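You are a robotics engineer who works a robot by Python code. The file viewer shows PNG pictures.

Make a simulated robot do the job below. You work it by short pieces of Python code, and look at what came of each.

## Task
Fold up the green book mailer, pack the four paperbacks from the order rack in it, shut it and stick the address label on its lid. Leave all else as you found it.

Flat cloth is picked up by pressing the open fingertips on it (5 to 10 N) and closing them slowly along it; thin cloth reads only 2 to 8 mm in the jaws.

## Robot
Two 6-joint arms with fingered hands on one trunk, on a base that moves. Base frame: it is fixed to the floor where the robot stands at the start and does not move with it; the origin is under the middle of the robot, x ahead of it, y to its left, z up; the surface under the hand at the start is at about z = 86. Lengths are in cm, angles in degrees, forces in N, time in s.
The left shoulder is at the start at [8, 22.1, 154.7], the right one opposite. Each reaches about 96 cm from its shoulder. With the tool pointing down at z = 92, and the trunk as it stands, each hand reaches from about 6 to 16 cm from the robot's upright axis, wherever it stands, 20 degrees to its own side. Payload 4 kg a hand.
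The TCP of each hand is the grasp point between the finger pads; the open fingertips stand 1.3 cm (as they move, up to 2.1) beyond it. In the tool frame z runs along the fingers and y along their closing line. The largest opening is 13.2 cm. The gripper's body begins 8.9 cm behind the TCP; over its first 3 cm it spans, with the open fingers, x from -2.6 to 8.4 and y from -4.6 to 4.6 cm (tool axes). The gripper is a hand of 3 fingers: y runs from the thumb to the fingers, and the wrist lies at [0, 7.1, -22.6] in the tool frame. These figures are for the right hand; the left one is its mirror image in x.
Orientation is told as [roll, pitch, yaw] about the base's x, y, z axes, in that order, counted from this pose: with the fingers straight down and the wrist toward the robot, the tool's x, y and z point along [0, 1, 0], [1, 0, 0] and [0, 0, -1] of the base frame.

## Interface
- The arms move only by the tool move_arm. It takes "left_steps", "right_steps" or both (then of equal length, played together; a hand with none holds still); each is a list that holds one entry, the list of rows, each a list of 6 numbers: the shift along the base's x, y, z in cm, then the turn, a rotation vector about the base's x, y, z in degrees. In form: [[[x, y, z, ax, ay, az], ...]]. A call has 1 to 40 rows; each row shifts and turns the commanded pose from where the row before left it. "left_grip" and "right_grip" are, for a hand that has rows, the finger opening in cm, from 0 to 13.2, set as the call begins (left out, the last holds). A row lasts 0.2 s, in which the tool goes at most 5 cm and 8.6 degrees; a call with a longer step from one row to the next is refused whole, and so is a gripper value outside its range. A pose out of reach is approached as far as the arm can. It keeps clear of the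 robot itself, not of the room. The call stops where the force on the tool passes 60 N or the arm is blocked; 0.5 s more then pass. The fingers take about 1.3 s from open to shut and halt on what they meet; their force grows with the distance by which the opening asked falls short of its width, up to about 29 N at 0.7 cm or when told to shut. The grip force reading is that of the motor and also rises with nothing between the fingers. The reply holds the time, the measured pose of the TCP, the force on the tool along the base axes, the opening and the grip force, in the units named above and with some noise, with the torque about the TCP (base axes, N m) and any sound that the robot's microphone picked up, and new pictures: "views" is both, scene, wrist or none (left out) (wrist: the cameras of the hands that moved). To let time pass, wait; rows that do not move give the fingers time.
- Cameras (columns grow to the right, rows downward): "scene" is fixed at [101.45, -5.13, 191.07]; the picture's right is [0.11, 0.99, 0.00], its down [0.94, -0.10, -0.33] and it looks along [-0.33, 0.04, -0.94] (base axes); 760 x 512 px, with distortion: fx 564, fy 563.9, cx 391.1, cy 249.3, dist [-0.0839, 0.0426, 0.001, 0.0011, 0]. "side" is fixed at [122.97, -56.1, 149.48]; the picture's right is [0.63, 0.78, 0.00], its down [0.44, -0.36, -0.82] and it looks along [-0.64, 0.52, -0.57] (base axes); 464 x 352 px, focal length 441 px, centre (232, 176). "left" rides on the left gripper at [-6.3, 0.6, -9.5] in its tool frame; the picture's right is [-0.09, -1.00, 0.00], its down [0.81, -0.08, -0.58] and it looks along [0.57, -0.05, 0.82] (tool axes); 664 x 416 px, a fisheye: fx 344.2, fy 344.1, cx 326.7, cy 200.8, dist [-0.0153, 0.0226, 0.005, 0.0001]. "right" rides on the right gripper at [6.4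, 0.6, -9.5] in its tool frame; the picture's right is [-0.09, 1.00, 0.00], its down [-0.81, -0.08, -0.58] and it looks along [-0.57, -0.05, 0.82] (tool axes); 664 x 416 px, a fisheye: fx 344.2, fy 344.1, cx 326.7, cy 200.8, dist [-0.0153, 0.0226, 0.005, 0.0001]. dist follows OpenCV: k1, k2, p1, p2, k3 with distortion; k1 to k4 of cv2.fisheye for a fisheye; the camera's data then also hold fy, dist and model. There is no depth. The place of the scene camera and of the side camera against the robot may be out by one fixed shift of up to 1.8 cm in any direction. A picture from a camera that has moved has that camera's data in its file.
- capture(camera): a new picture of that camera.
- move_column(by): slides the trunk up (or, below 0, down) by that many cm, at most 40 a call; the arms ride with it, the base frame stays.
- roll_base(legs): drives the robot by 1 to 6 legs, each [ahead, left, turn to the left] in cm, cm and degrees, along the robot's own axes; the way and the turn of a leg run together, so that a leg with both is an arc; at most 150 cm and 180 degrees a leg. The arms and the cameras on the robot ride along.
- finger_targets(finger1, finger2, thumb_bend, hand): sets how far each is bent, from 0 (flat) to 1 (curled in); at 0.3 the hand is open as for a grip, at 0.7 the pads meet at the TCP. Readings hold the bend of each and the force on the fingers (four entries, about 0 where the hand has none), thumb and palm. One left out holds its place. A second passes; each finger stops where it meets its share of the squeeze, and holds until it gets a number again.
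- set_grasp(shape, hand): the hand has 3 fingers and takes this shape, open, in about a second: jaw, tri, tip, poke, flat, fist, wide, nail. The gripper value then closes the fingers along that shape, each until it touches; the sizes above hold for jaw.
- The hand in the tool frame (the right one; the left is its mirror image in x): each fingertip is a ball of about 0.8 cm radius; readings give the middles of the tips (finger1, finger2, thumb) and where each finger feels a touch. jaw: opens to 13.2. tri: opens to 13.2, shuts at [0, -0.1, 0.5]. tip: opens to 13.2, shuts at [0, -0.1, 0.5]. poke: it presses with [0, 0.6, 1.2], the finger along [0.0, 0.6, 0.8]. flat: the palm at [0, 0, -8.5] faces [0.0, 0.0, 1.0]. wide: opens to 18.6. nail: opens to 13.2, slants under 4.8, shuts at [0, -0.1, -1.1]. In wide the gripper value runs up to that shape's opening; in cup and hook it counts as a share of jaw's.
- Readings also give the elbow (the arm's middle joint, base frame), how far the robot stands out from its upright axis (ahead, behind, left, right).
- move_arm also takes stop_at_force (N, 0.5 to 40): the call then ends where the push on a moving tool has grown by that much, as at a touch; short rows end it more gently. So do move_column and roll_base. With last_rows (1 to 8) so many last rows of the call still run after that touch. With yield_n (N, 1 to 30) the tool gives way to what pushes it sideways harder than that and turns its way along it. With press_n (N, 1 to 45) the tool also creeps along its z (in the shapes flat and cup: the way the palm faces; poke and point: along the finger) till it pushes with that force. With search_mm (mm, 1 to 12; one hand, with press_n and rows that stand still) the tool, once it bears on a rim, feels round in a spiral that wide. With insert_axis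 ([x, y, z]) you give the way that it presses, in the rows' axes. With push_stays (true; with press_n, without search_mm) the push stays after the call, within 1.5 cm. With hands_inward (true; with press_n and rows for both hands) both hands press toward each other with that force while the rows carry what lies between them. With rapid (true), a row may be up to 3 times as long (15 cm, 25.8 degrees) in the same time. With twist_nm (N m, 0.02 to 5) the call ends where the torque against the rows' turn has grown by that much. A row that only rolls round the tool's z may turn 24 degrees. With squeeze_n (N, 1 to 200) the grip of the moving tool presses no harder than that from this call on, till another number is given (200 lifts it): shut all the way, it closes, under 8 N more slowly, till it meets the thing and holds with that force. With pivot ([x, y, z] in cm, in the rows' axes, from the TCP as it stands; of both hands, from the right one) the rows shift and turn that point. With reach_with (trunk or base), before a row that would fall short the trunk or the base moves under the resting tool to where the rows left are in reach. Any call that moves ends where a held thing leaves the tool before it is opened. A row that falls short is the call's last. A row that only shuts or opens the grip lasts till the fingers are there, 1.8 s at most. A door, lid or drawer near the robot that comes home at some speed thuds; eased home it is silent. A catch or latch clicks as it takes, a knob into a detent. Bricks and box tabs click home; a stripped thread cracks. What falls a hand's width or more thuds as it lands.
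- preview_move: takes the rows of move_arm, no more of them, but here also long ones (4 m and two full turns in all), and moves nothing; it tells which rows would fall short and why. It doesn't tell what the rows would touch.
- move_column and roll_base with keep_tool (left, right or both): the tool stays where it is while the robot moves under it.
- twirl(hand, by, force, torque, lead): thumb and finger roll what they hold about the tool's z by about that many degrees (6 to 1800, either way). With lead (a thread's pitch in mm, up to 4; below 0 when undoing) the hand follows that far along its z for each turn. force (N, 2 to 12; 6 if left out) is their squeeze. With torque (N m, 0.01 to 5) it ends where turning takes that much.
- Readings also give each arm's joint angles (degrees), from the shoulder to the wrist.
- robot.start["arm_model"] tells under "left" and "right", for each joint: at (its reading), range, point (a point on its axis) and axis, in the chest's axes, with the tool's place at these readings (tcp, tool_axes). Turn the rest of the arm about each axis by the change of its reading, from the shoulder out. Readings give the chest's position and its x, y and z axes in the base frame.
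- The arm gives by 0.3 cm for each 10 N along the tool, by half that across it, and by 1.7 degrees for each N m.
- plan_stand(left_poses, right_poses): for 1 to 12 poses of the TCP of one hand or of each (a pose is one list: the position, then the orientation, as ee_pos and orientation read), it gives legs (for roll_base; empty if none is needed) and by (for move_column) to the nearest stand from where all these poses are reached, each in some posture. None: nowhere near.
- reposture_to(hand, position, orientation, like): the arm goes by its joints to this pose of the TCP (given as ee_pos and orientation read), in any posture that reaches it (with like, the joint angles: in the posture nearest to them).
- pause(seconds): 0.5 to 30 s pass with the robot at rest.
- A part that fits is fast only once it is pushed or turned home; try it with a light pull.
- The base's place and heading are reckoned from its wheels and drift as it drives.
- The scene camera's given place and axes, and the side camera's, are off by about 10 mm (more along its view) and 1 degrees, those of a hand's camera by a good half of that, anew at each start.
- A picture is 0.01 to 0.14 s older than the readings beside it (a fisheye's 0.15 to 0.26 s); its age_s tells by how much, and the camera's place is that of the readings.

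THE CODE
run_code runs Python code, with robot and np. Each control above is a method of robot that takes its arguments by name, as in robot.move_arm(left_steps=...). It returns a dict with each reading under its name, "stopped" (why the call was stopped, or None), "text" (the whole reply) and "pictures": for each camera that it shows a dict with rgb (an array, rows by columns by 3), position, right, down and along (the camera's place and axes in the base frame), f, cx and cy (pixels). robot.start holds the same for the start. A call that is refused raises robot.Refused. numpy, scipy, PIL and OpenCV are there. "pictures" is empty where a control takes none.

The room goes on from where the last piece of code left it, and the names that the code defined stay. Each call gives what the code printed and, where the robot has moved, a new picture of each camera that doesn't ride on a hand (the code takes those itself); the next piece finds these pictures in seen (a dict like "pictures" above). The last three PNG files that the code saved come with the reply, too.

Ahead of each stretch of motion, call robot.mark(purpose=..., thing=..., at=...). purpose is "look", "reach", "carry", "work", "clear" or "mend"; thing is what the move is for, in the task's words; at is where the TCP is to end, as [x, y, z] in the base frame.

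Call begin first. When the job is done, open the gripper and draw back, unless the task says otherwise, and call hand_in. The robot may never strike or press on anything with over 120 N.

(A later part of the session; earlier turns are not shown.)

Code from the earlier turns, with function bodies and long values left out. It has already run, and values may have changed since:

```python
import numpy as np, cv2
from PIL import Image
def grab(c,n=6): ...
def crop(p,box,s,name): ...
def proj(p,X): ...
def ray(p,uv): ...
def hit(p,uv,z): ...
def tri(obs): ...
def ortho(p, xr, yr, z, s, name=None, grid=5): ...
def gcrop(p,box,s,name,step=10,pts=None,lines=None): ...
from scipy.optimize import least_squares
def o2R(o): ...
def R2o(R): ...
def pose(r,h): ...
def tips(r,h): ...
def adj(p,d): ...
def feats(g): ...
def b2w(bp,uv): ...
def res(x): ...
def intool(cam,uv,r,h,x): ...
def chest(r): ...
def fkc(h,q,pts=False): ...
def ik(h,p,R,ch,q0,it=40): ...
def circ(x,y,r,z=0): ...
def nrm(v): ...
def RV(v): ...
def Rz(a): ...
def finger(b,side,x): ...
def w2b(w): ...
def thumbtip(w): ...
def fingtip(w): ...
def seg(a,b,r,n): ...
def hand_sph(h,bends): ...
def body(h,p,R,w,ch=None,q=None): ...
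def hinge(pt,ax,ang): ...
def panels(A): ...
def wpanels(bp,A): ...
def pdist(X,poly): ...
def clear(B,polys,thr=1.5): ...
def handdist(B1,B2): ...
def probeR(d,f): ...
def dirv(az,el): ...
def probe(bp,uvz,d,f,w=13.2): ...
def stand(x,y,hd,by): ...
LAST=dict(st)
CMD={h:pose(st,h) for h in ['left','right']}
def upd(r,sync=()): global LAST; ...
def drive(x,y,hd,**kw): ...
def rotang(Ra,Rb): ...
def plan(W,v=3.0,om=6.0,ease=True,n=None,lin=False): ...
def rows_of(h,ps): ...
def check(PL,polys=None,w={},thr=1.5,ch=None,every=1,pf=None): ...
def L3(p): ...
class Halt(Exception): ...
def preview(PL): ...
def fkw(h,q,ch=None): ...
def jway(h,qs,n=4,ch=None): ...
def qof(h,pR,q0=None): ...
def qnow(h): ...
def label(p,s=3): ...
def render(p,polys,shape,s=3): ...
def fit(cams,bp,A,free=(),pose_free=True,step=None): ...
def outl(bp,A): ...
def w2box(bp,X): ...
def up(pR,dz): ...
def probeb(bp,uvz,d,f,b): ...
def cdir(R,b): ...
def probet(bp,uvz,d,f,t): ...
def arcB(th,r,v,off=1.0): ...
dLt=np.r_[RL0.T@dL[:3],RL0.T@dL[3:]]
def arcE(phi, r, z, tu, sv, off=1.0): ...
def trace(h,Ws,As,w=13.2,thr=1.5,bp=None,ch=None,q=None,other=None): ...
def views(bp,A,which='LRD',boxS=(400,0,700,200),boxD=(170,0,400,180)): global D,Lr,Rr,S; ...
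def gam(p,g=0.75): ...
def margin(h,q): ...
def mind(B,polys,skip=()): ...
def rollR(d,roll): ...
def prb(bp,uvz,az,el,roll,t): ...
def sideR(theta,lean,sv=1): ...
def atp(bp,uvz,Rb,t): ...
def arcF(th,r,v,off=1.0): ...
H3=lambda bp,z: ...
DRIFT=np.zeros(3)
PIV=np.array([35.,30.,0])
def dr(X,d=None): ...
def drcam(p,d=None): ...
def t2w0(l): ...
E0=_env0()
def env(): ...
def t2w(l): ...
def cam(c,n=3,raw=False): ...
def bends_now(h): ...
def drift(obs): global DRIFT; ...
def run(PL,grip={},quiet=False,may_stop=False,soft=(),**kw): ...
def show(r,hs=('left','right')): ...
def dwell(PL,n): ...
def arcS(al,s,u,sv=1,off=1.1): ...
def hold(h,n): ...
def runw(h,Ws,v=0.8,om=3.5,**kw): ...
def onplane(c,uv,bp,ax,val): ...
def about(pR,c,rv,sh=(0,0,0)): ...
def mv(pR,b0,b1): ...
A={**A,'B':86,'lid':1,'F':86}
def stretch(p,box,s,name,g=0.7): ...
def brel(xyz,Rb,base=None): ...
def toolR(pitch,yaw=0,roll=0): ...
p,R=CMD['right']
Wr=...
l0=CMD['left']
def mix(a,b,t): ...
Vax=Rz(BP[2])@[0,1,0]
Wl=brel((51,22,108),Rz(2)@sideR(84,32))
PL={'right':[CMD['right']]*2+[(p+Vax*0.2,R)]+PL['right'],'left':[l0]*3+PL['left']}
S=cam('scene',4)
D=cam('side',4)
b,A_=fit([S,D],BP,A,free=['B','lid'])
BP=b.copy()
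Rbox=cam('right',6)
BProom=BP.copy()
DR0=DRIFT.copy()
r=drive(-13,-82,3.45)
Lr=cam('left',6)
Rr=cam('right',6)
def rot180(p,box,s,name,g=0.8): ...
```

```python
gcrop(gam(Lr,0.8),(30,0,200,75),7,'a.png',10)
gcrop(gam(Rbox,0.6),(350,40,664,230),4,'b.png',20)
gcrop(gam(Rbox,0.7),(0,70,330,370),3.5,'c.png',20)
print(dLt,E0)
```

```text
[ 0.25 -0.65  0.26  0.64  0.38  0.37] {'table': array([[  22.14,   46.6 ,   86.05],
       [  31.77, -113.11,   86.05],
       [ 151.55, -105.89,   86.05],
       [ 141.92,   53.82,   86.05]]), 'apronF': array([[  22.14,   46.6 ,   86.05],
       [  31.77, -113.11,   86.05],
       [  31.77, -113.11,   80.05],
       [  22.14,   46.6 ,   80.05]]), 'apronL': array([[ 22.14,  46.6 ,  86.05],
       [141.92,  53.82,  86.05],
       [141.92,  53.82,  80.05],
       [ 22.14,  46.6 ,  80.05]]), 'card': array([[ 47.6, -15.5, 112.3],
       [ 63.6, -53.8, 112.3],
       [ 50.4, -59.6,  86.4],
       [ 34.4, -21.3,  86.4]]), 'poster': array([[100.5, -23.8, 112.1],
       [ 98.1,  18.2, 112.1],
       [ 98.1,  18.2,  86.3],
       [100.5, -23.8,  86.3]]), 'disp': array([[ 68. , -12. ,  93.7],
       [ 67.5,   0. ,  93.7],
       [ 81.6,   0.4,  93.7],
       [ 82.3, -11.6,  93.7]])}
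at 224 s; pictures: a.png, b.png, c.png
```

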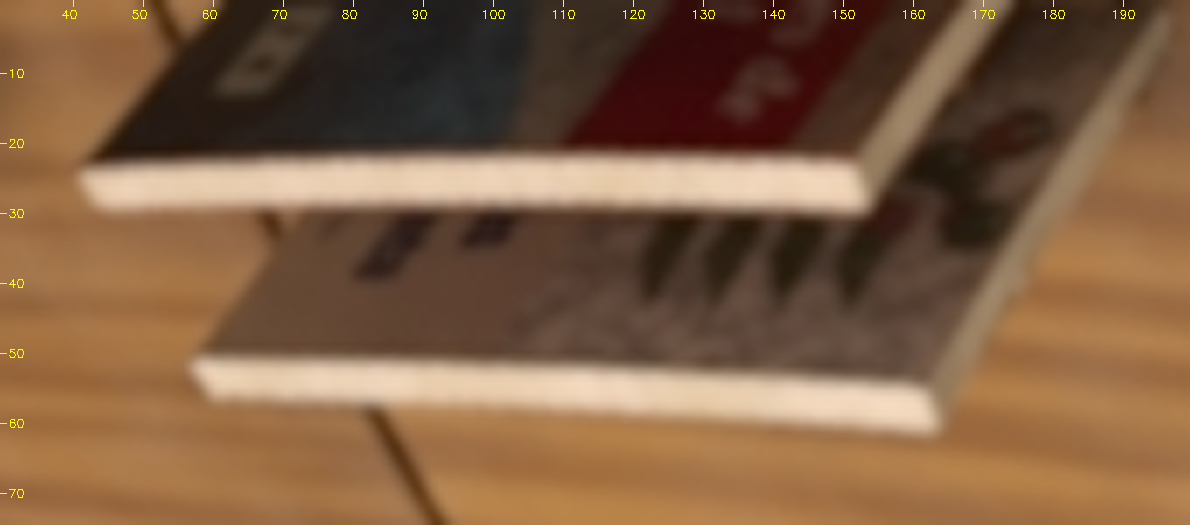

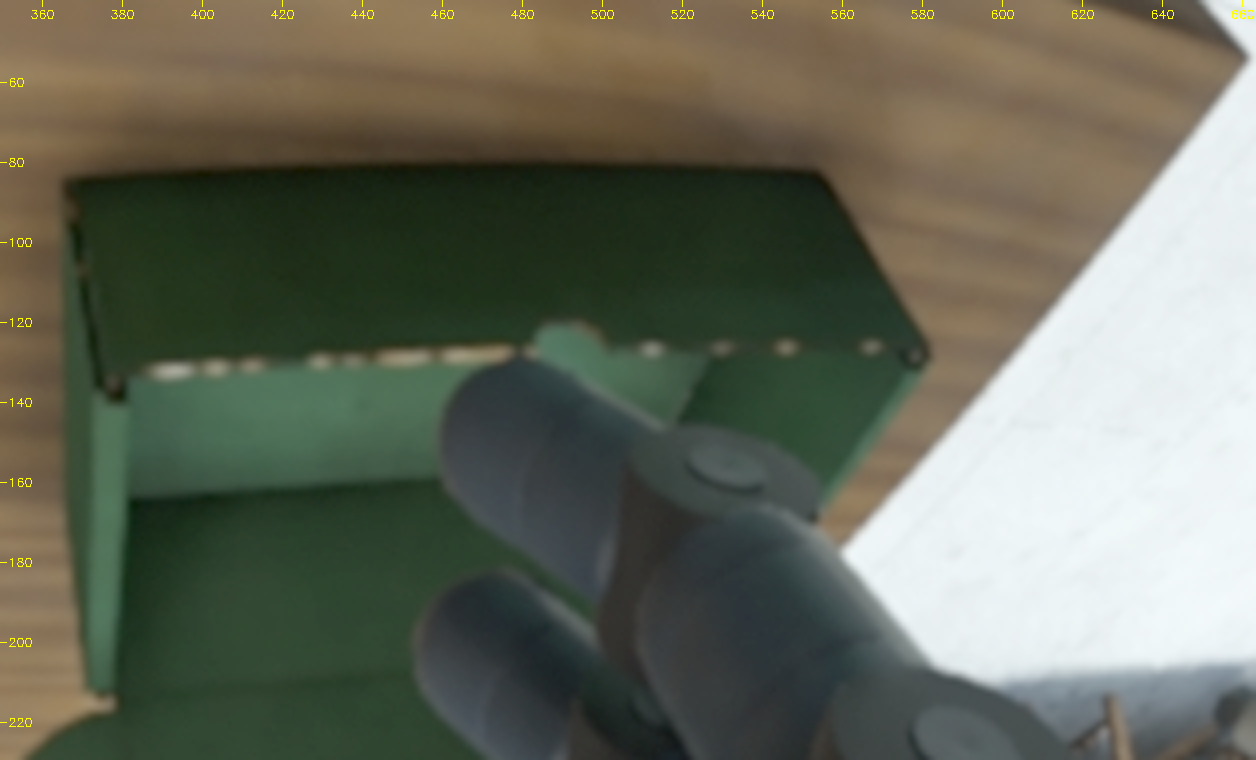

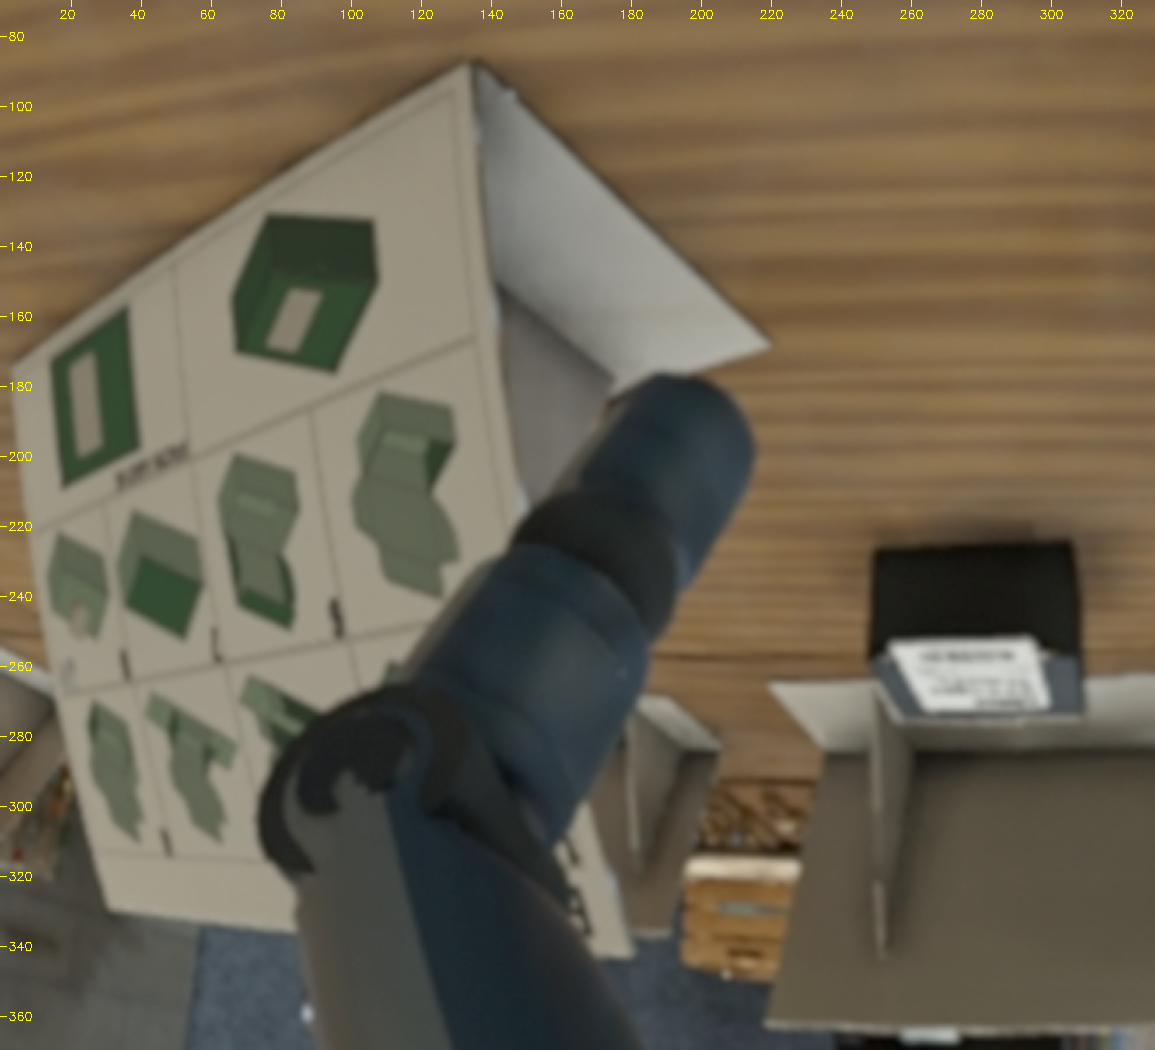

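```python
def recam(q,d):
    R=q['pose'][1]; o=adj(q['raw'],np.r_[R@d[:3],R@d[3:]]); o['raw']=q['raw']; o['pose']=q['pose']; return o
LM={'cBL':(34.4,-21.3,86.3),'cBR':(50.4,-59.6,86.3),'cTL':(47.6,-15.5,112.3),'cTR':(63.6,-53.8,112.3),'fL':(51.7,-13.8,86.3),'fR':(67.7,-52.1,86.3),'tc':(22.14,46.6,86.05),
'lNR':(68.6,-10.2,93.6),'lNL':(67.85,-2.65,93.6),'lFL':(79.1,-1.9,93.6),'lFR':(79.7,-9.5,93.6)}
LM={k:np.array(v) for k,v in LM.items()}
ob0={'cBL':(134,86.8),'cBR':(3,175),'cTL':(180.5,343),'cTR':(30.3,329.5),'fL':(219.7,168.3),'tc':(662,54),'lNR':(252.7,252.5),'lNL':(294,251.5),'lFL':(299.5,272),'lFR':(264.5,272.7)}
bx=[((-8.36,-12.4,-0.15),(365.2,84.5)),((-8.36,12.4,-0.15),(555,82.3)),((-8.2,-12.4,8.1),(372.5,139.5)),((-8.3,12.4,8.1),(582.3,128.5)),((8.2,-12.4,8.1),(370.5,213))]
obR={'cBR':(502,85.3),'cBL':(644,108.5),'fR':(478.3,127)}; obL={'cTR':(289.5,232.5),'cTL':(643.5,246)}
bkR=[(0,-1,1,(515,54)),(0,1,1,(510.5,59.7)),(1,-1,-1,(368.5,30.3)),(1,1,-1,(363.7,38.3)),(1,-1,1,(490,81.3)),(1,1,1,(485.5,87.2)),(2,-1,-1,(349,65.5)),(2,1,-1,(344.7,72)),(2,-1,1,(465.7,107)),(2,1,1,(462,111.7)),(3,-1,-1,(331,95.5)),(3,1,-1,(327.7,101.3)),(3,-1,1,(444.3,129.5)),(3,1,1,(440.3,134))]
bkL=[(2,-1,-1,(40.8,23.8)),(2,1,-1,(44.3,29.7)),(2,-1,1,(151.3,22.3)),(2,1,1,(154.3,30.0)),(3,-1,-1,(56.7,51)),(3,1,-1,(59.5,56.7)),(3,-1,1,(162.3,54.8)),(3,1,1,(164.3,61.7))]
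keys=list(LM)
def unp(x): return x[:6],x[6:9],x[9:17].reshape(4,2),x[17],x[18],x[19],x[20],x[21],x[22:25],x[25:].reshape(-1,3)
def res(x):
    d,dd,C,yw,L,t,zt,zb,db,dl=unp(x); r=[]; c0=recam(Rbox,d); c1=recam(Rr,d); lm={k:LM[k]+dl[i] for i,k in enumerate(keys)}
    for k,uv in ob0.items(): r+=list(proj(c0,dr(lm[k],DR0))[0]-uv)
    for X,uv in bx: r+=list(proj(c0,b2w(BProom+np.r_[db,0],X))[0]-uv)
    for k,uv in obR.items(): r+=list(proj(c1,dr(lm[k],dd))[0]-uv)
    for k,uv in obL.items(): r+=list(proj(Lr,dr(lm[k],dd))[0]-uv)
    cn=lambda i,a,b,z:np.r_[C[i],z]+Rz(yw)@np.array([a*t/2,b*L/2,0])
    for i,a,b,uv in bkR: r+=list(proj(c1,cn(i,a,b,zt))[0]-uv)
    for i,a,b,uv in bkL: r+=list(proj(Lr,cn(i,a,b,zt))[0]-uv)
    for i,uv in [(2,(342.5,18.5)),(3,(327.5,46))]: r+=list((proj(c1,cn(i,-1,-1,zb))[0]-uv)/2)
    r+=list(d[:3]/0.4)+list(d[3:]/0.6)+list(db/[0.25,0.25,0.6])+list(dl.ravel()/0.3)+[(C[0,1]-C[1,1]-C[1,1]+C[2,1])/0.3]
    return np.array(r)
x0=np.r_[np.zeros(9),[42,-82,47,-82,52,-82,57,-82],3.5,19,1.2,99,87,0,0,0,np.zeros(3*len(keys))]
s=least_squares(res,x0,loss='soft_l1'); d,dd,C,yw,L,t,zt,zb,db,dl=unp(s.x)
print('dRt',d,'drift',dd,'\nC',C,'yaw',yw,'L',L,'t',t,'zt',zt,'zb',zb,'db',db); print(dict(zip(keys,np.round(dl,2).tolist()))); print(np.round(s.fun[:92],1))
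sd=np.sqrt(np.diag(np.linalg.inv(s.jac.T@s.jac))); print(np.round(sd[:25],2))
```

```text
dRt [ 0.43  0.18  0.03  0.51 -0.46 -0.09] drift [-1.12  1.43  0.52] 
C [[ 41.9  -80.87]
 [ 46.85 -80.41]
 [ 51.75 -80.03]
 [ 56.72 -79.73]] yaw 4.018486237650597 L 16.90926990231798 t 1.038425909708863 zt 98.04788593241229 zb 87.82817157028802 db [0.08 0.   0.32]
{'cBL': [-0.33, -0.02, -0.04], 'cBR': [0.1, -0.15, 0.39], 'cTL': [-0.03, 0.28, 0.24], 'cTR': [0.21, -0.05, 0.56], 'fL': [-0.06, 0.02, -0.09], 'fR': [-4.16, -0.07, -1.76], 'tc': [-0.5, -0.03, -0.18], 'lNR': [-0.07, -0.09, -0.16], 'lNL': [-0.04, 0.01, -0.13], 'lFL': [0.04, 0.1, 0.14], 'lFR': [0.05, 0.15, 0.13]}
[ 0.2  0.4  0.7 -0.1 -0.1  0.1 -0.3  0.1 -0.   0.2 -0.1  0.5  0.2  0.3 -0.   0.3 -0.2 -0.3 -0.3 -0.3 -0.5 -1.7 -1.4 -1.8  1.2 -0.3 -1.   1.6  1.2  0.8  0.2 -0.5 -0.2
 -0.3 -0.2  4.   0.2 -0.5 -0.2 -0.4  0.6 -0.1 -0.5  0.2 -0.3 -0.1  0.  -0.4  0.4  0.5 -0.3  0.1 -0.4 -0.5  0.  -0.2  1.2 -0.2  0.1  0.  -0.1  0.2 -0.   0.3  0.4 -0.1
  0.1 -0.2  0.3 -0.1  0.4 -0.   0.3  0.8 -0.5  0.3  0.6 -0.1  1.  -0.6 -0.7  0.6 -0.7 -0.3 -0.3 -0.1 -0.   0.2  1.1  0.4  0.1  0.9]
[0.21 0.23 0.18 0.18 0.29 0.16 0.62 0.35 0.5  0.15 0.18 0.12 0.12 0.1  0.09 0.12 0.09 0.28 0.1  0.07 0.09 0.41 0.15 0.15 0.48]
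at 224 s; pictures: none, as the robot has not moved
```

```python
obR.pop('fR')
s=least_squares(res,x0,loss='soft_l1'); d,dd,C,yw,L,t,zt,zb,db,dl=unp(s.x)
print('dRt',d,'drift',dd,'\nC',C,'yaw',yw,'L',L,'t',t,'zt',zt,'zb',zb,'db',db,PIV)
dRt=d.copy(); DRIFT=dd.copy(); BProom=BProom+np.r_[db*0.5,0]
BK=C.copy(); BKY=yw; BL,BT,BZT=L,t,zt
S=cam('scene',4); print(hit(S,[(31.5,186),(30.5,207),(29.5,228),(29.5,250)],87.5),[np.round(np.r_[c,0]+Rz(yw)@[0,L/2,0],2) for c in C])
def bookpoly(i,zb=87.5):
    c=np.r_[BK[i],0]; Q=Rz(BKY); out={}
    for a,n in ((-1,'n'),(1,'f')): out[f'b{i}{n}']=np.array([c+Q@[a*BT/2,b*BL/2,0]+[0,0,z] for b,z in ((-1,zb),(1,zb),(1,BZT),(-1,BZT))])
    return out
def gR(pitch,yaw):
    """thumb on the far side; pitch = lean of the fingers away from the robot"""
    return Rz(yaw)@RV([0,-pitch,0])@np.array([[0,-1,0],[-1,0,0],[0,0,-1.]]).T
print(gR(0,0),np.linalg.det(gR(0,0)))
for h,sg in (('right',-1),('left',1)):
    for i in range(4):
        out=[]
        for dz,pt in ((-1.2,5),(8,5)):
            q,e=ik(h,np.r_[BK[i],BZT+dz],gR(pt,BKY),chest(LAST),[-20,10,0,90,0,-60,-160],100); out.append(f'{np.round(q)} {e:.1f} m{margin(h,q):.0f}')
        print(h,i,out)
for w in (2.0,2.4,3.0):
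  for pt in (0,5,10):
    print(w,pt,clear(body('right',np.r_[BK[0],BZT-1.2],gR(pt,BKY),w),{**bookpoly(0),**bookpoly(1)},1.0))
```

```text
dRt [ 0.37  0.2   0.01  0.53 -0.36 -0.04] drift [-1.24  1.4   0.77] 
C [[ 41.91 -80.85]
 [ 46.85 -80.4 ]
 [ 51.75 -80.03]
 [ 56.72 -79.73]] yaw 3.992231569900376 L 16.903888410681187 t 1.0381232702892622 zt 98.04127291664581 zb 87.78636060616381 db [ 0.09 -0.    0.28] [35. 30.  0.]
[[ 42.09 -71.55  87.5 ]
 [ 46.99 -71.25  87.5 ]
 [ 51.75 -70.96  87.5 ]
 [ 56.62 -70.46  87.5 ]] [array([ 41.32, -72.42,   0.  ]), array([ 46.26, -71.97,   0.  ]), array([ 51.16, -71.6 ,   0.  ]), array([ 56.13, -71.3 ,   0.  ])]
[[ 0. -1.  0.]
 [-1.  0.  0.]
 [ 0.  0. -1.]] 1.0
right 0 ['[ -24.    3.    0.   96.  -21.  -58. -149.] 0.0 m23', '[ -24.    5.    0.  109.  -19.  -73. -155.] 0.0 m17']
right 1 ['[ -22.   10.    0.   87.  -20.  -56. -152.] 0.0 m20', '[ -22.   12.    0.  100.  -17.  -70. -157.] 0.0 m15']
right 2 ['[ -19.   17.    0.   77.  -19.  -53. -153.] 0.0 m19', '[ -19.   18.    0.   91.  -16.  -67. -158.] 0.0 m14']
right 3 ['[ -18.   25.    0.   65.  -18.  -48. -154.] 0.0 m18', '[ -18.   26.    0.   79.  -15.  -63. -159.] 0.0 m13']
left 0 ['[ -37.   12.    0.   85.  -28.  -61. -138.] 0.0 m34', '[ -37.   13.    0.   98.  -25.  -74. -145.] 0.0 m27']
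left 1 ['[ -34.   18.    0.   75.  -27.  -57. -140.] 0.0 m32', '[ -34.   20.    0.   89.  -24.  -70. -147.] 0.0 m25']
left 2 ['[ -31.   26.    0.   64.  -26.  -52. -141.] 0.0 m31', '[ -31.   26.    0.   79.  -22.  -66. -149.] 0.0 m23']
left 3 ['[ -29.   35.    0.   48.  -27.  -45. -140.] 0.0 m32', '[ -29.   34.    0.   66.  -22.  -60. -149.] 0.0 m23']
2.0 0 ['b0n:f2d:0.5', 'b0f:thd:0.6', 'b1n:thm:0.2']
2.0 5 ['b0n:f2d:0.4', 'b0f:thd:0.6', 'b1n:thm:0.4']
2.0 10 ['b0n:f2d:0.3', 'b0f:thd:0.7', 'b1n:thm:0.6']
2.4 0 ['b0n:f1d:0.7', 'b0f:thd:0.8', 'b1n:thm:0.0']
2.4 5 ['b0n:f1d:0.6', 'b0f:thd:0.8', 'b1n:thm:0.2']
2.4 10 ['b0n:f2d:0.5', 'b0f:thd:0.9', 'b1n:thm:0.4']
3.0 0 ['b0n:f2d:1.0', 'b1n:thm:-0.2', 'b1f:thm:0.9']
3.0 5 ['b0n:f2d:0.9', 'b1n:thm:0.1']
3.0 10 ['b0n:f2d:0.8', 'b1n:thm:0.2']
at 224 s; pictures: none, as the robot has not moved
```

```python
PT=6
def hover(i,dz,dx=0.0): return np.r_[BK[i],BZT+dz]+Rz(BKY)@[dx,0,0],gR(PT,BKY)
books=lambda ids:{k:v for i in ids for k,v in bookpoly(i).items()}
Lw=brel((48,19,112),gR(12,40))
print(np.round(R2o(Lw[1])),np.round(R2o(CMD['left'][1])))
r0=CMD['right']; H=hover(0,4.0,-0.1)
mid=mix(r0,H,0.7); mid=(mid[0]+[0,1.5,2.0],mid[1])
PL=plan({'right':[mid,H],'left':[mix(CMD['left'],Lw,0.7),Lw]},v=[3.2,2.4],om=7)
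check(PL,books(range(4)),w={'left':2.4,'right':2.4},thr=2)
robot.mark(purpose='reach',thing='first paperback',at=L3(hover(0,-1.2)[0]))
r=run(PL,grip={'left':2.4,'right':2.4})
Rr=cam('right',5)
ls=[np.r_[v,v[:1]] for v in books(range(4)).values()]
gcrop(gam(Rr,0.8),(0,0,664,416),2,'a.png',50,lines=ls,pts=tips(LAST,'right'))
gcrop(gam(Rr,0.8),(0,0,664,416),2,'b.png',50)
```

```text
[  -0.   12. -135.] [ 32.  -6. -83.]
rows 13 min joint margin 8 end q {'right': array([ -25.,    3.,    0.,  104.,  -20.,  -66., -152.]), 'left': array([ -19.,   -2.,    0.,  125.,  -42.,  -90., -134.])}
t 226.9 stopped: None base [-11.38, -80.17, 5.4] chestz 154.61
  right [41.9, -80.78, 102.11] [0.1, 6.2, -176.0] F [-0.4, 0.4, 0.5] w 2.26 gf 0.1 [0.0, 0.0, 0.1, 0.0, 0.0, 0.0] q [ -25.    2.    0.  105.  -21.  -66. -152.]
  left [34.59, -56.71, 111.87] [0.1, 12.2, -134.7] F [0.2, 0.6, -0.6] w 2.36 gf 0.0 [0.0, 0.0, 0.0, 0.1, 0.0, 0.0] q [ -19.   -2.    0.  126.  -42.  -90. -134.]
at 227 s; pictures: scene, side, a.png, b.png
```

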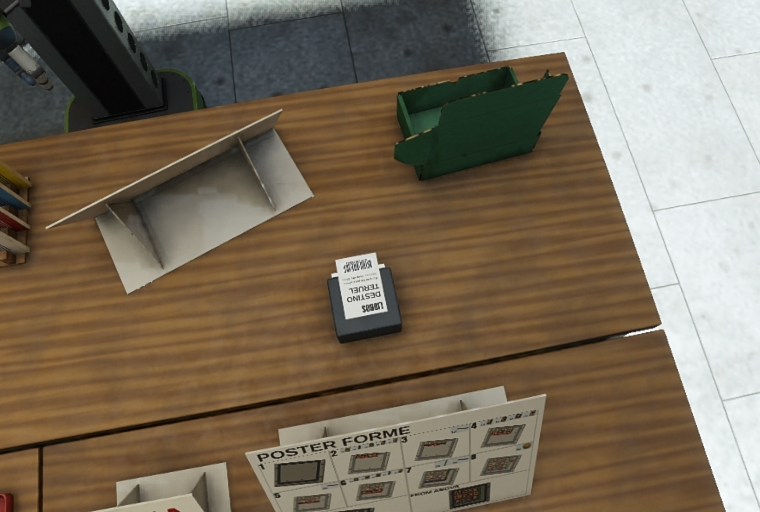

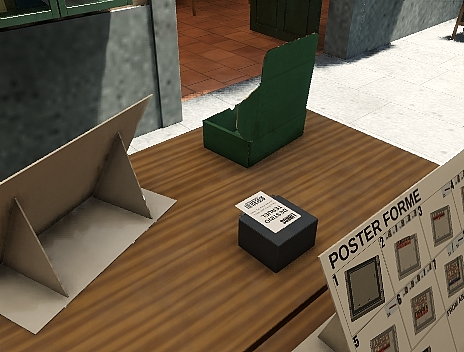

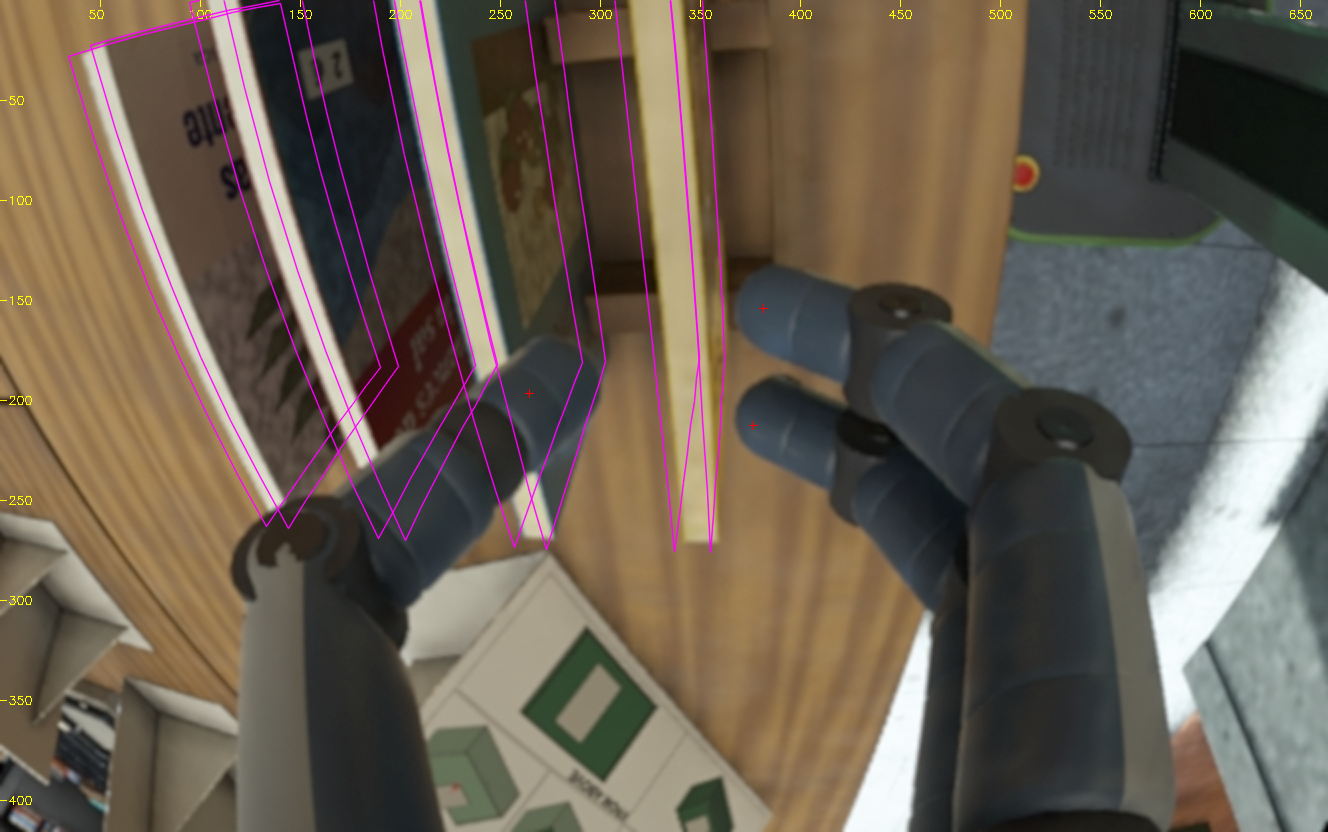

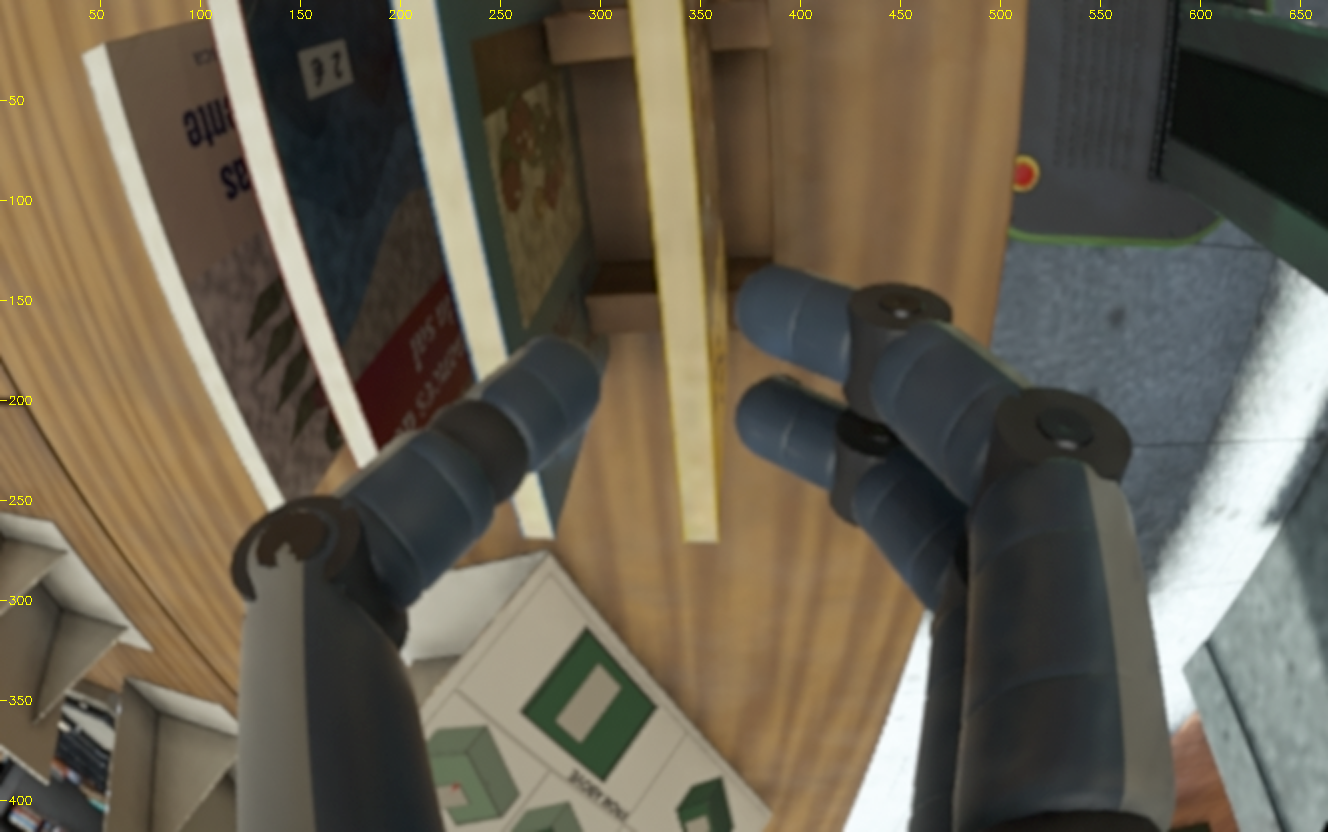

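```python
Rh=Rr; 
# the earlier rack view was overwritten in the name Rr; rebuild it from the stored fit inputs
print('raw' in Rh, Rh['tips'].shape)
def tipfit(c,px):
    return np.concatenate([proj(c,c['tips'][i])[0]-uv for i,uv in px])
tp=[(0,(392,157)),(1,(389.5,209)),(2,(278,191))]
tp0=[(0,(483,153)),(1,(474,203)),(2,(192,200))]
def recam2(q,d): o=recam(q,d); o['tips']=q['tips']; return o
print(tipfit(recam2(Rh,dRt),tp),tipfit(recam2(Rbox,dRt),tp0))
bkH=[(0,-1,1,(359,271)),(0,1,1,(342,271.5)),(1,-1,1,(277.5,269.5)),(1,1,1,(261.5,269)),(3,-1,-1,(52,21.5)),(3,1,-1,(41,28.5))]
edH=[(0,-1,(342.5,10)),(0,1,(316,10)),(0,-1,(350,140)),(0,1,(329,140)),(1,-1,(219,10)),(1,1,(198.5,10)),(2,-1,(121,10)),(2,1,(107,10)),(2,-1,(181,205)),(2,1,(168,205))]
def res2(x):
    d=x[:6]; Cc=x[6:14].reshape(4,2); yw,L,t,zt=x[14:18]; db=x[18:21]; dl=x[21:].reshape(-1,3); r=[]
    c0=recam2(Rbox,d); c1=recam2(Rh,d); lm={k:LM[k]+dl[i] for i,k in enumerate(keys)}
    for k,uv in ob0.items(): r+=list(proj(c0,dr(lm[k],DR0))[0]-uv)
    for X,uv in bx: r+=list(proj(c0,b2w(BProom+np.r_[db,0],X))[0]-uv)
    cn=lambda i,a,b,z:np.r_[Cc[i],z]+Rz(yw)@np.array([a*t/2,b*L/2,0])
    for i,a,b,uv in bkH: r+=list(proj(c1,cn(i,a,b,zt))[0]-uv)
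    for i,a,uv in edH:
        X=hit(c1,[uv],zt)[0]; r.append(((X-cn(i,a,0,zt))@Rz(yw)[:,0])*22)
    for i,a,b,uv in bkL: r+=list((proj(Lr,cn(i,a,b,zt))[0]-uv)/1.5)
    r+=list(tipfit(c1,tp)/2)+list(tipfit(c0,tp0)/2)
    r+=list(d[:3]/0.4)+list(d[3:]/0.6)+list(db/[0.25,0.25,0.6])+list(dl.ravel()/0.3)+list((Cc-BK).ravel()/0.3)+[(L-16.9)/0.15,(zt-BZT)/0.2]
    return np.array(r)
s=least_squares(res2,np.r_[dRt,BK.ravel(),BKY,BL,BT,BZT,np.zeros(3+3*len(keys))],loss='soft_l1')
print(np.round(s.x[:21],2)); print(np.round(s.fun[:80],1))
```

```text
True (3, 3)
[-10.84  -3.38 -13.28   3.08 -13.73   5.14] [-10.66  -1.66  -8.49   3.99  -8.     1.2 ]
[  0.38  -0.31  -0.09   0.14  -0.33  -0.12  42.08 -81.04  46.91 -80.69  51.68 -80.02  56.58 -79.59   4.08  16.88   0.94  98.03   0.09  -0.17   0.31]
[ 0.3  0.3  0.3 -0.3  0.  -0.2 -0.1 -0.3  0.2  0.2 -0.2  0.4  0.4  0.4  0.2  0.3 -0.  -0.2 -0.1 -0.1 -0.2 -1.4 -2.3 -2.1  1.9 -0.3 -1.8  0.9  1.7  0.8 -0.8  0.4 -0.1
 -0.2 -0.5  0.1  0.7  0.  -0.6  0.7  0.1 -1.3 -1.   0.2  1.   0.5  0.3 -0.4  1.5 -1.2  0.2 -0.4  0.3 -0.2  0.1 -0.5  0.1  0.3 -0.5 -0.4  0.8 -0.4  0.9 -1.   0.1  0.
 -0.  -0.9  0.9 -2.6 -1.1  0.4 -0.7  1.6 -0.4 -1.7  0.2  0.8  1.2 -0.2]
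at 227 s; pictures: none, as the robot has not moved
```

```python
dRt=s.x[:6].copy(); BK=s.x[6:14].reshape(4,2).copy(); BKY,BL,BT,BZT=s.x[14:18]; BT=0.98
G=hover(0,-1.25,-0.12)
PL=plan({'right':[G]},v=1.2); check(PL,books(range(4)),w={'left':2.4,'right':2.3},thr=0.3,every=9)
r=run(PL,may_stop=True); print(r.get('right_touch'))
r=upd(robot.move_arm(right_steps=[[[0]*6]],right_grip=0,squeeze_n=18)); show(r,['right']); print(r['right_fingertips'],r.get('right_touch'))
assert 0.5<r['right_width']<1.4
robot.mark(purpose='carry',thing='first paperback',at=[42,19.5,93])
r=run(plan({'right':[up(G,6.5)]},v=1.3),may_stop=True); print(r['right_fingertips'])
Rr=cam('right',3); S=cam('scene',3)
gcrop(gam(Rr,0.8),(0,0,664,416),2,'a.png',50); gcrop(gam(S,0.7),(0,100,100,280),5,'b.png',10)
```

```text
rows 7 min joint margin 20 end q {'right': array([ -24.,    2.,    0.,   96.,  -22.,  -57., -149.])}
t 228.7 stopped: None base [-11.38, -80.17, 5.4] chestz 154.61
  right [42.0, -81.09, 96.68] [0.0, 6.1, -176.1] F [-0.4, 0.2, 0.0] w 2.26 gf 0.1 [0.0, 0.0, 0.1, 0.0, 0.0, 0.0] q [ -25.    2.    0.   97.  -22.  -58. -149.]
None
t 229.9 stopped: None base [-11.38, -80.17, 5.4] chestz 154.61
  right [41.97, -81.07, 96.78] [0.1, 6.1, -176.1] F [-1.1, 0.4, 0.3] w 0.53 gf 17.9 [7.0, 7.8, 0.0, 0.1, 14.6, 0.1] q [ -25.    2.    0.   97.  -22.  -58. -149.]
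[[1.08, 1.0, 0.49], [-1.25, 0.99, 0.62], [-0.03, -1.23, 0.35]] [[1.06, 0.44, 0.57], [-1.23, 0.48, 0.5], [-0.02, -0.6, 0.3]]
t 231.8 stopped: None base [-11.38, -80.17, 5.4] chestz 154.61
  right [42.04, -80.93, 103.23] [0.1, 6.0, -176.1] F [-0.1, -0.1, -1.0] w 0.63 gf 18.3 [9.1, 9.1, 0.1, 0.0, 18.0, 0.0] q [ -25.    3.    0.  107.  -20.  -68. -154.]
[[1.08, 1.0, 0.49], [-1.25, 0.99, 0.62], [-0.06, -1.12, 0.29]]
at 232 s; pictures: scene, side, a.png, b.png
```

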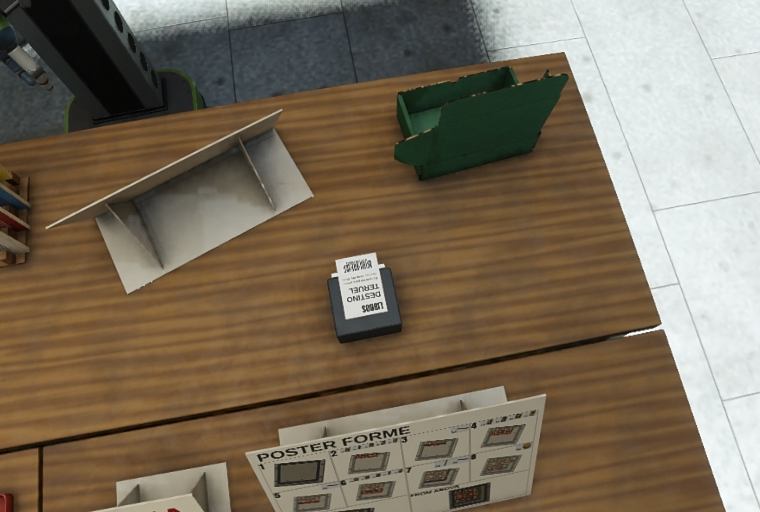

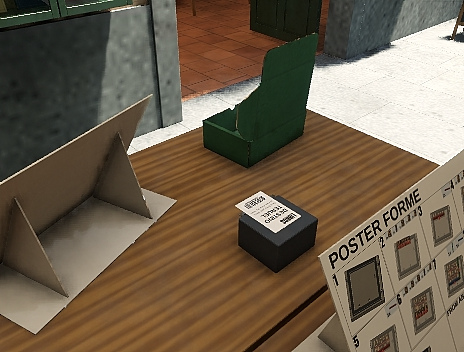

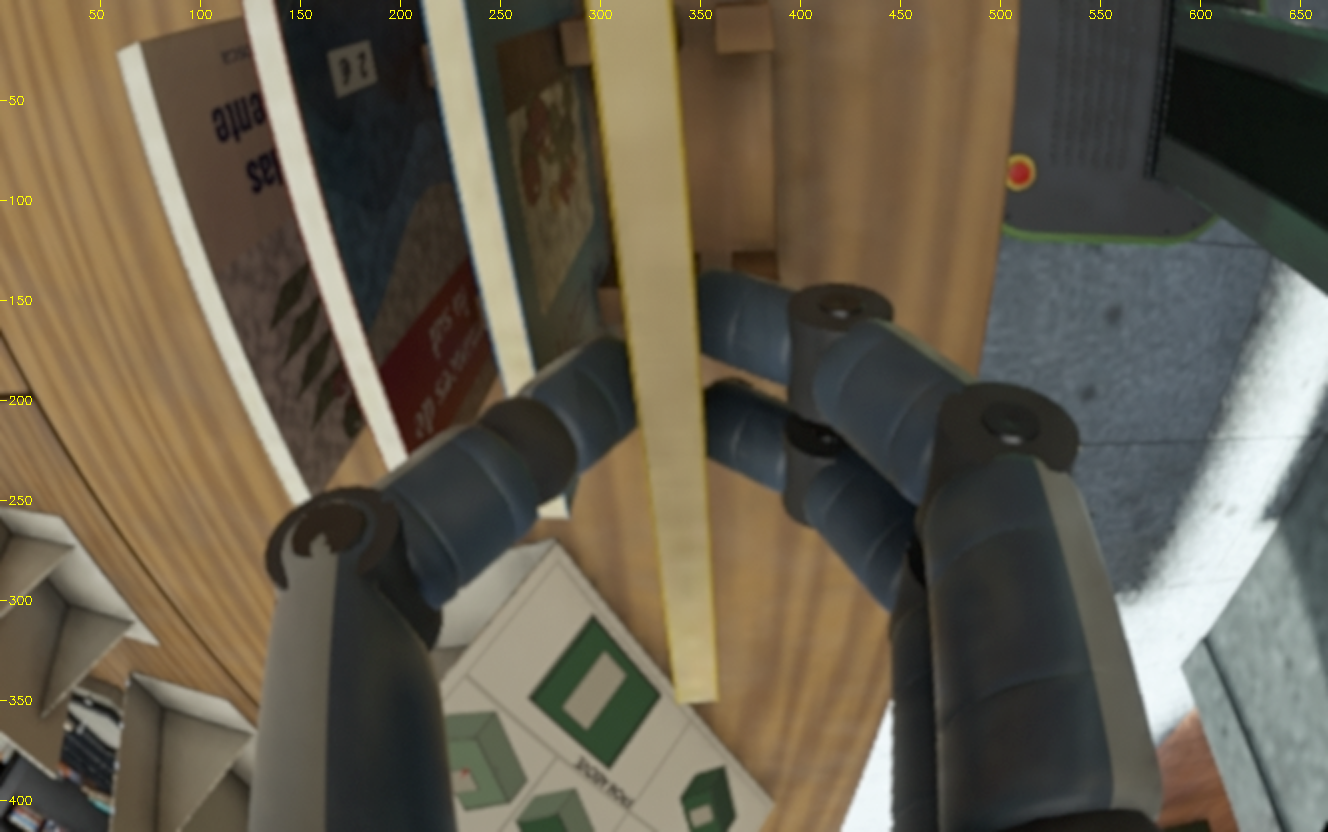

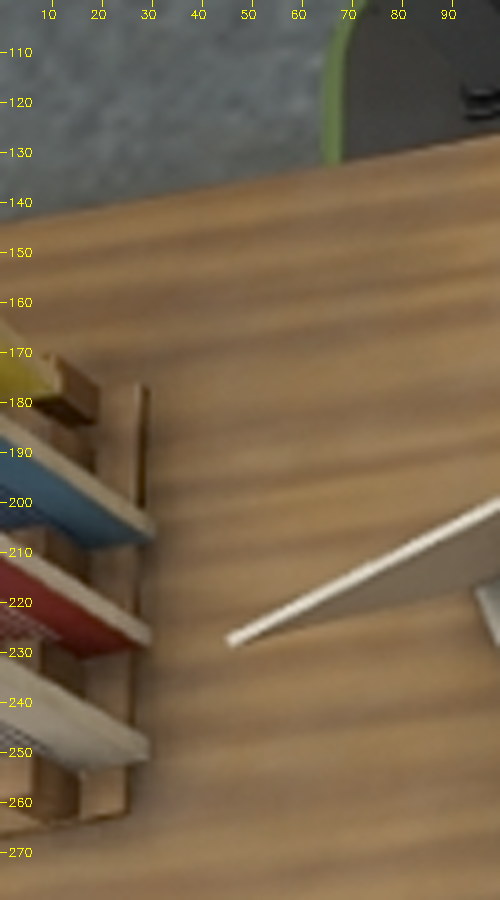

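```python
def heldbook(p,R,W=10.5,g=1.25):
    pts=[(x,0,z) for x in np.linspace(-8.45,8.45,12) for z in np.linspace(-g,W-g,8)]
    return p+np.array(pts)@R.T,np.full(len(pts),0.5),['book']*len(pts)
Rw=brel((46,-24,113),gR(12,-35))
r0=CMD['right']; l0=CMD['left']; H=hover(1,4.0,-0.1)
m1=mix(r0,Rw,0.4); m1=(m1[0]+[-1.0,1.5,1.0],m1[1])
PL=plan({'right':[m1,mix(r0,Rw,0.85),Rw],'left':[mix(l0,H,0.12),up(mix(l0,H,0.62),1.5),H]},v=[2.6,3.2,2.6],om=7)
check(PL,books([1,2,3]),w={'left':2.4,'right':0.7},thr=2)
for i in range(len(PL['right'])):
    hb=heldbook(*PL['right'][i]); print(i,handdist(hb,body('left',*PL['left'][i],2.4)),clear(hb,{**env(),**books([1,2,3])},4),round(hb[0][:,2].min(),1))
```

```text
rows 14 min joint margin 15 end q {'right': array([  -9.,   -7.,    0.,  132.,  -34.,  -84., -145.]), 'left': array([ -34.,   18.,    0.,   84.,  -26.,  -64., -144.])}
0 book-f2m:15.3 ['b1n:book:3.2'] 94.7
1 book-f2m:15.3 ['b1n:book:3.6'] 96.0
2 book-f2m:15.3 [] 97.5
3 book-f2m:15.5 [] 98.8
4 book-f2p:15.6 [] 99.8
5 book-f2p:15.3 [] 100.7
6 book-f2p:14.8 [] 101.5
7 book-f2p:14.0 [] 102.1
8 book-f2p:13.0 [] 102.6
9 book-palm:11.9 [] 103.1
10 book-palm:10.7 [] 103.4
11 book-palm:9.6 [] 103.7
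12 book-neck:8.7 [] 103.9
13 book-neck:8.2 [] 104.0
at 232 s; pictures: none, as the robot has not moved
```

```python
robot.mark(purpose='reach',thing='second paperback',at=L3(hover(1,-1.25)[0]))
r=run(PL,may_stop=True)
Lr=cam('left',5)
ls=[np.r_[v,v[:1]] for v in books([1,2,3]).values()]
gcrop(gam(Lr,0.8),(0,0,664,416),2,'a.png',50,lines=ls,pts=tips(LAST,'left'))
gcrop(gam(Lr,0.8),(230,0,450,300),3.5,'b.png',10)
```

```text
t 236.0 stopped: None base [-11.38, -80.17, 5.4] chestz 154.58
  right [36.71, -99.76, 113.05] [-0.1, 11.5, 150.4] F [-0.1, -0.6, -2.0] w 0.55 gf 18.2 [7.9, 8.5, 0.0, 0.1, 16.3, 0.0] q [  -9.   -7.    0.  133.  -33.  -85. -145.]
  left [46.94, -80.89, 101.98] [0.2, 6.2, -175.9] F [0.1, -0.4, -0.4] w 2.36 gf 0.1 [0.0, 0.0, 0.0, 0.2, 0.0, 0.0] q [ -35.   18.    0.   85.  -26.  -64. -144.]
at 236 s; pictures: scene, side, a.png, b.png
```

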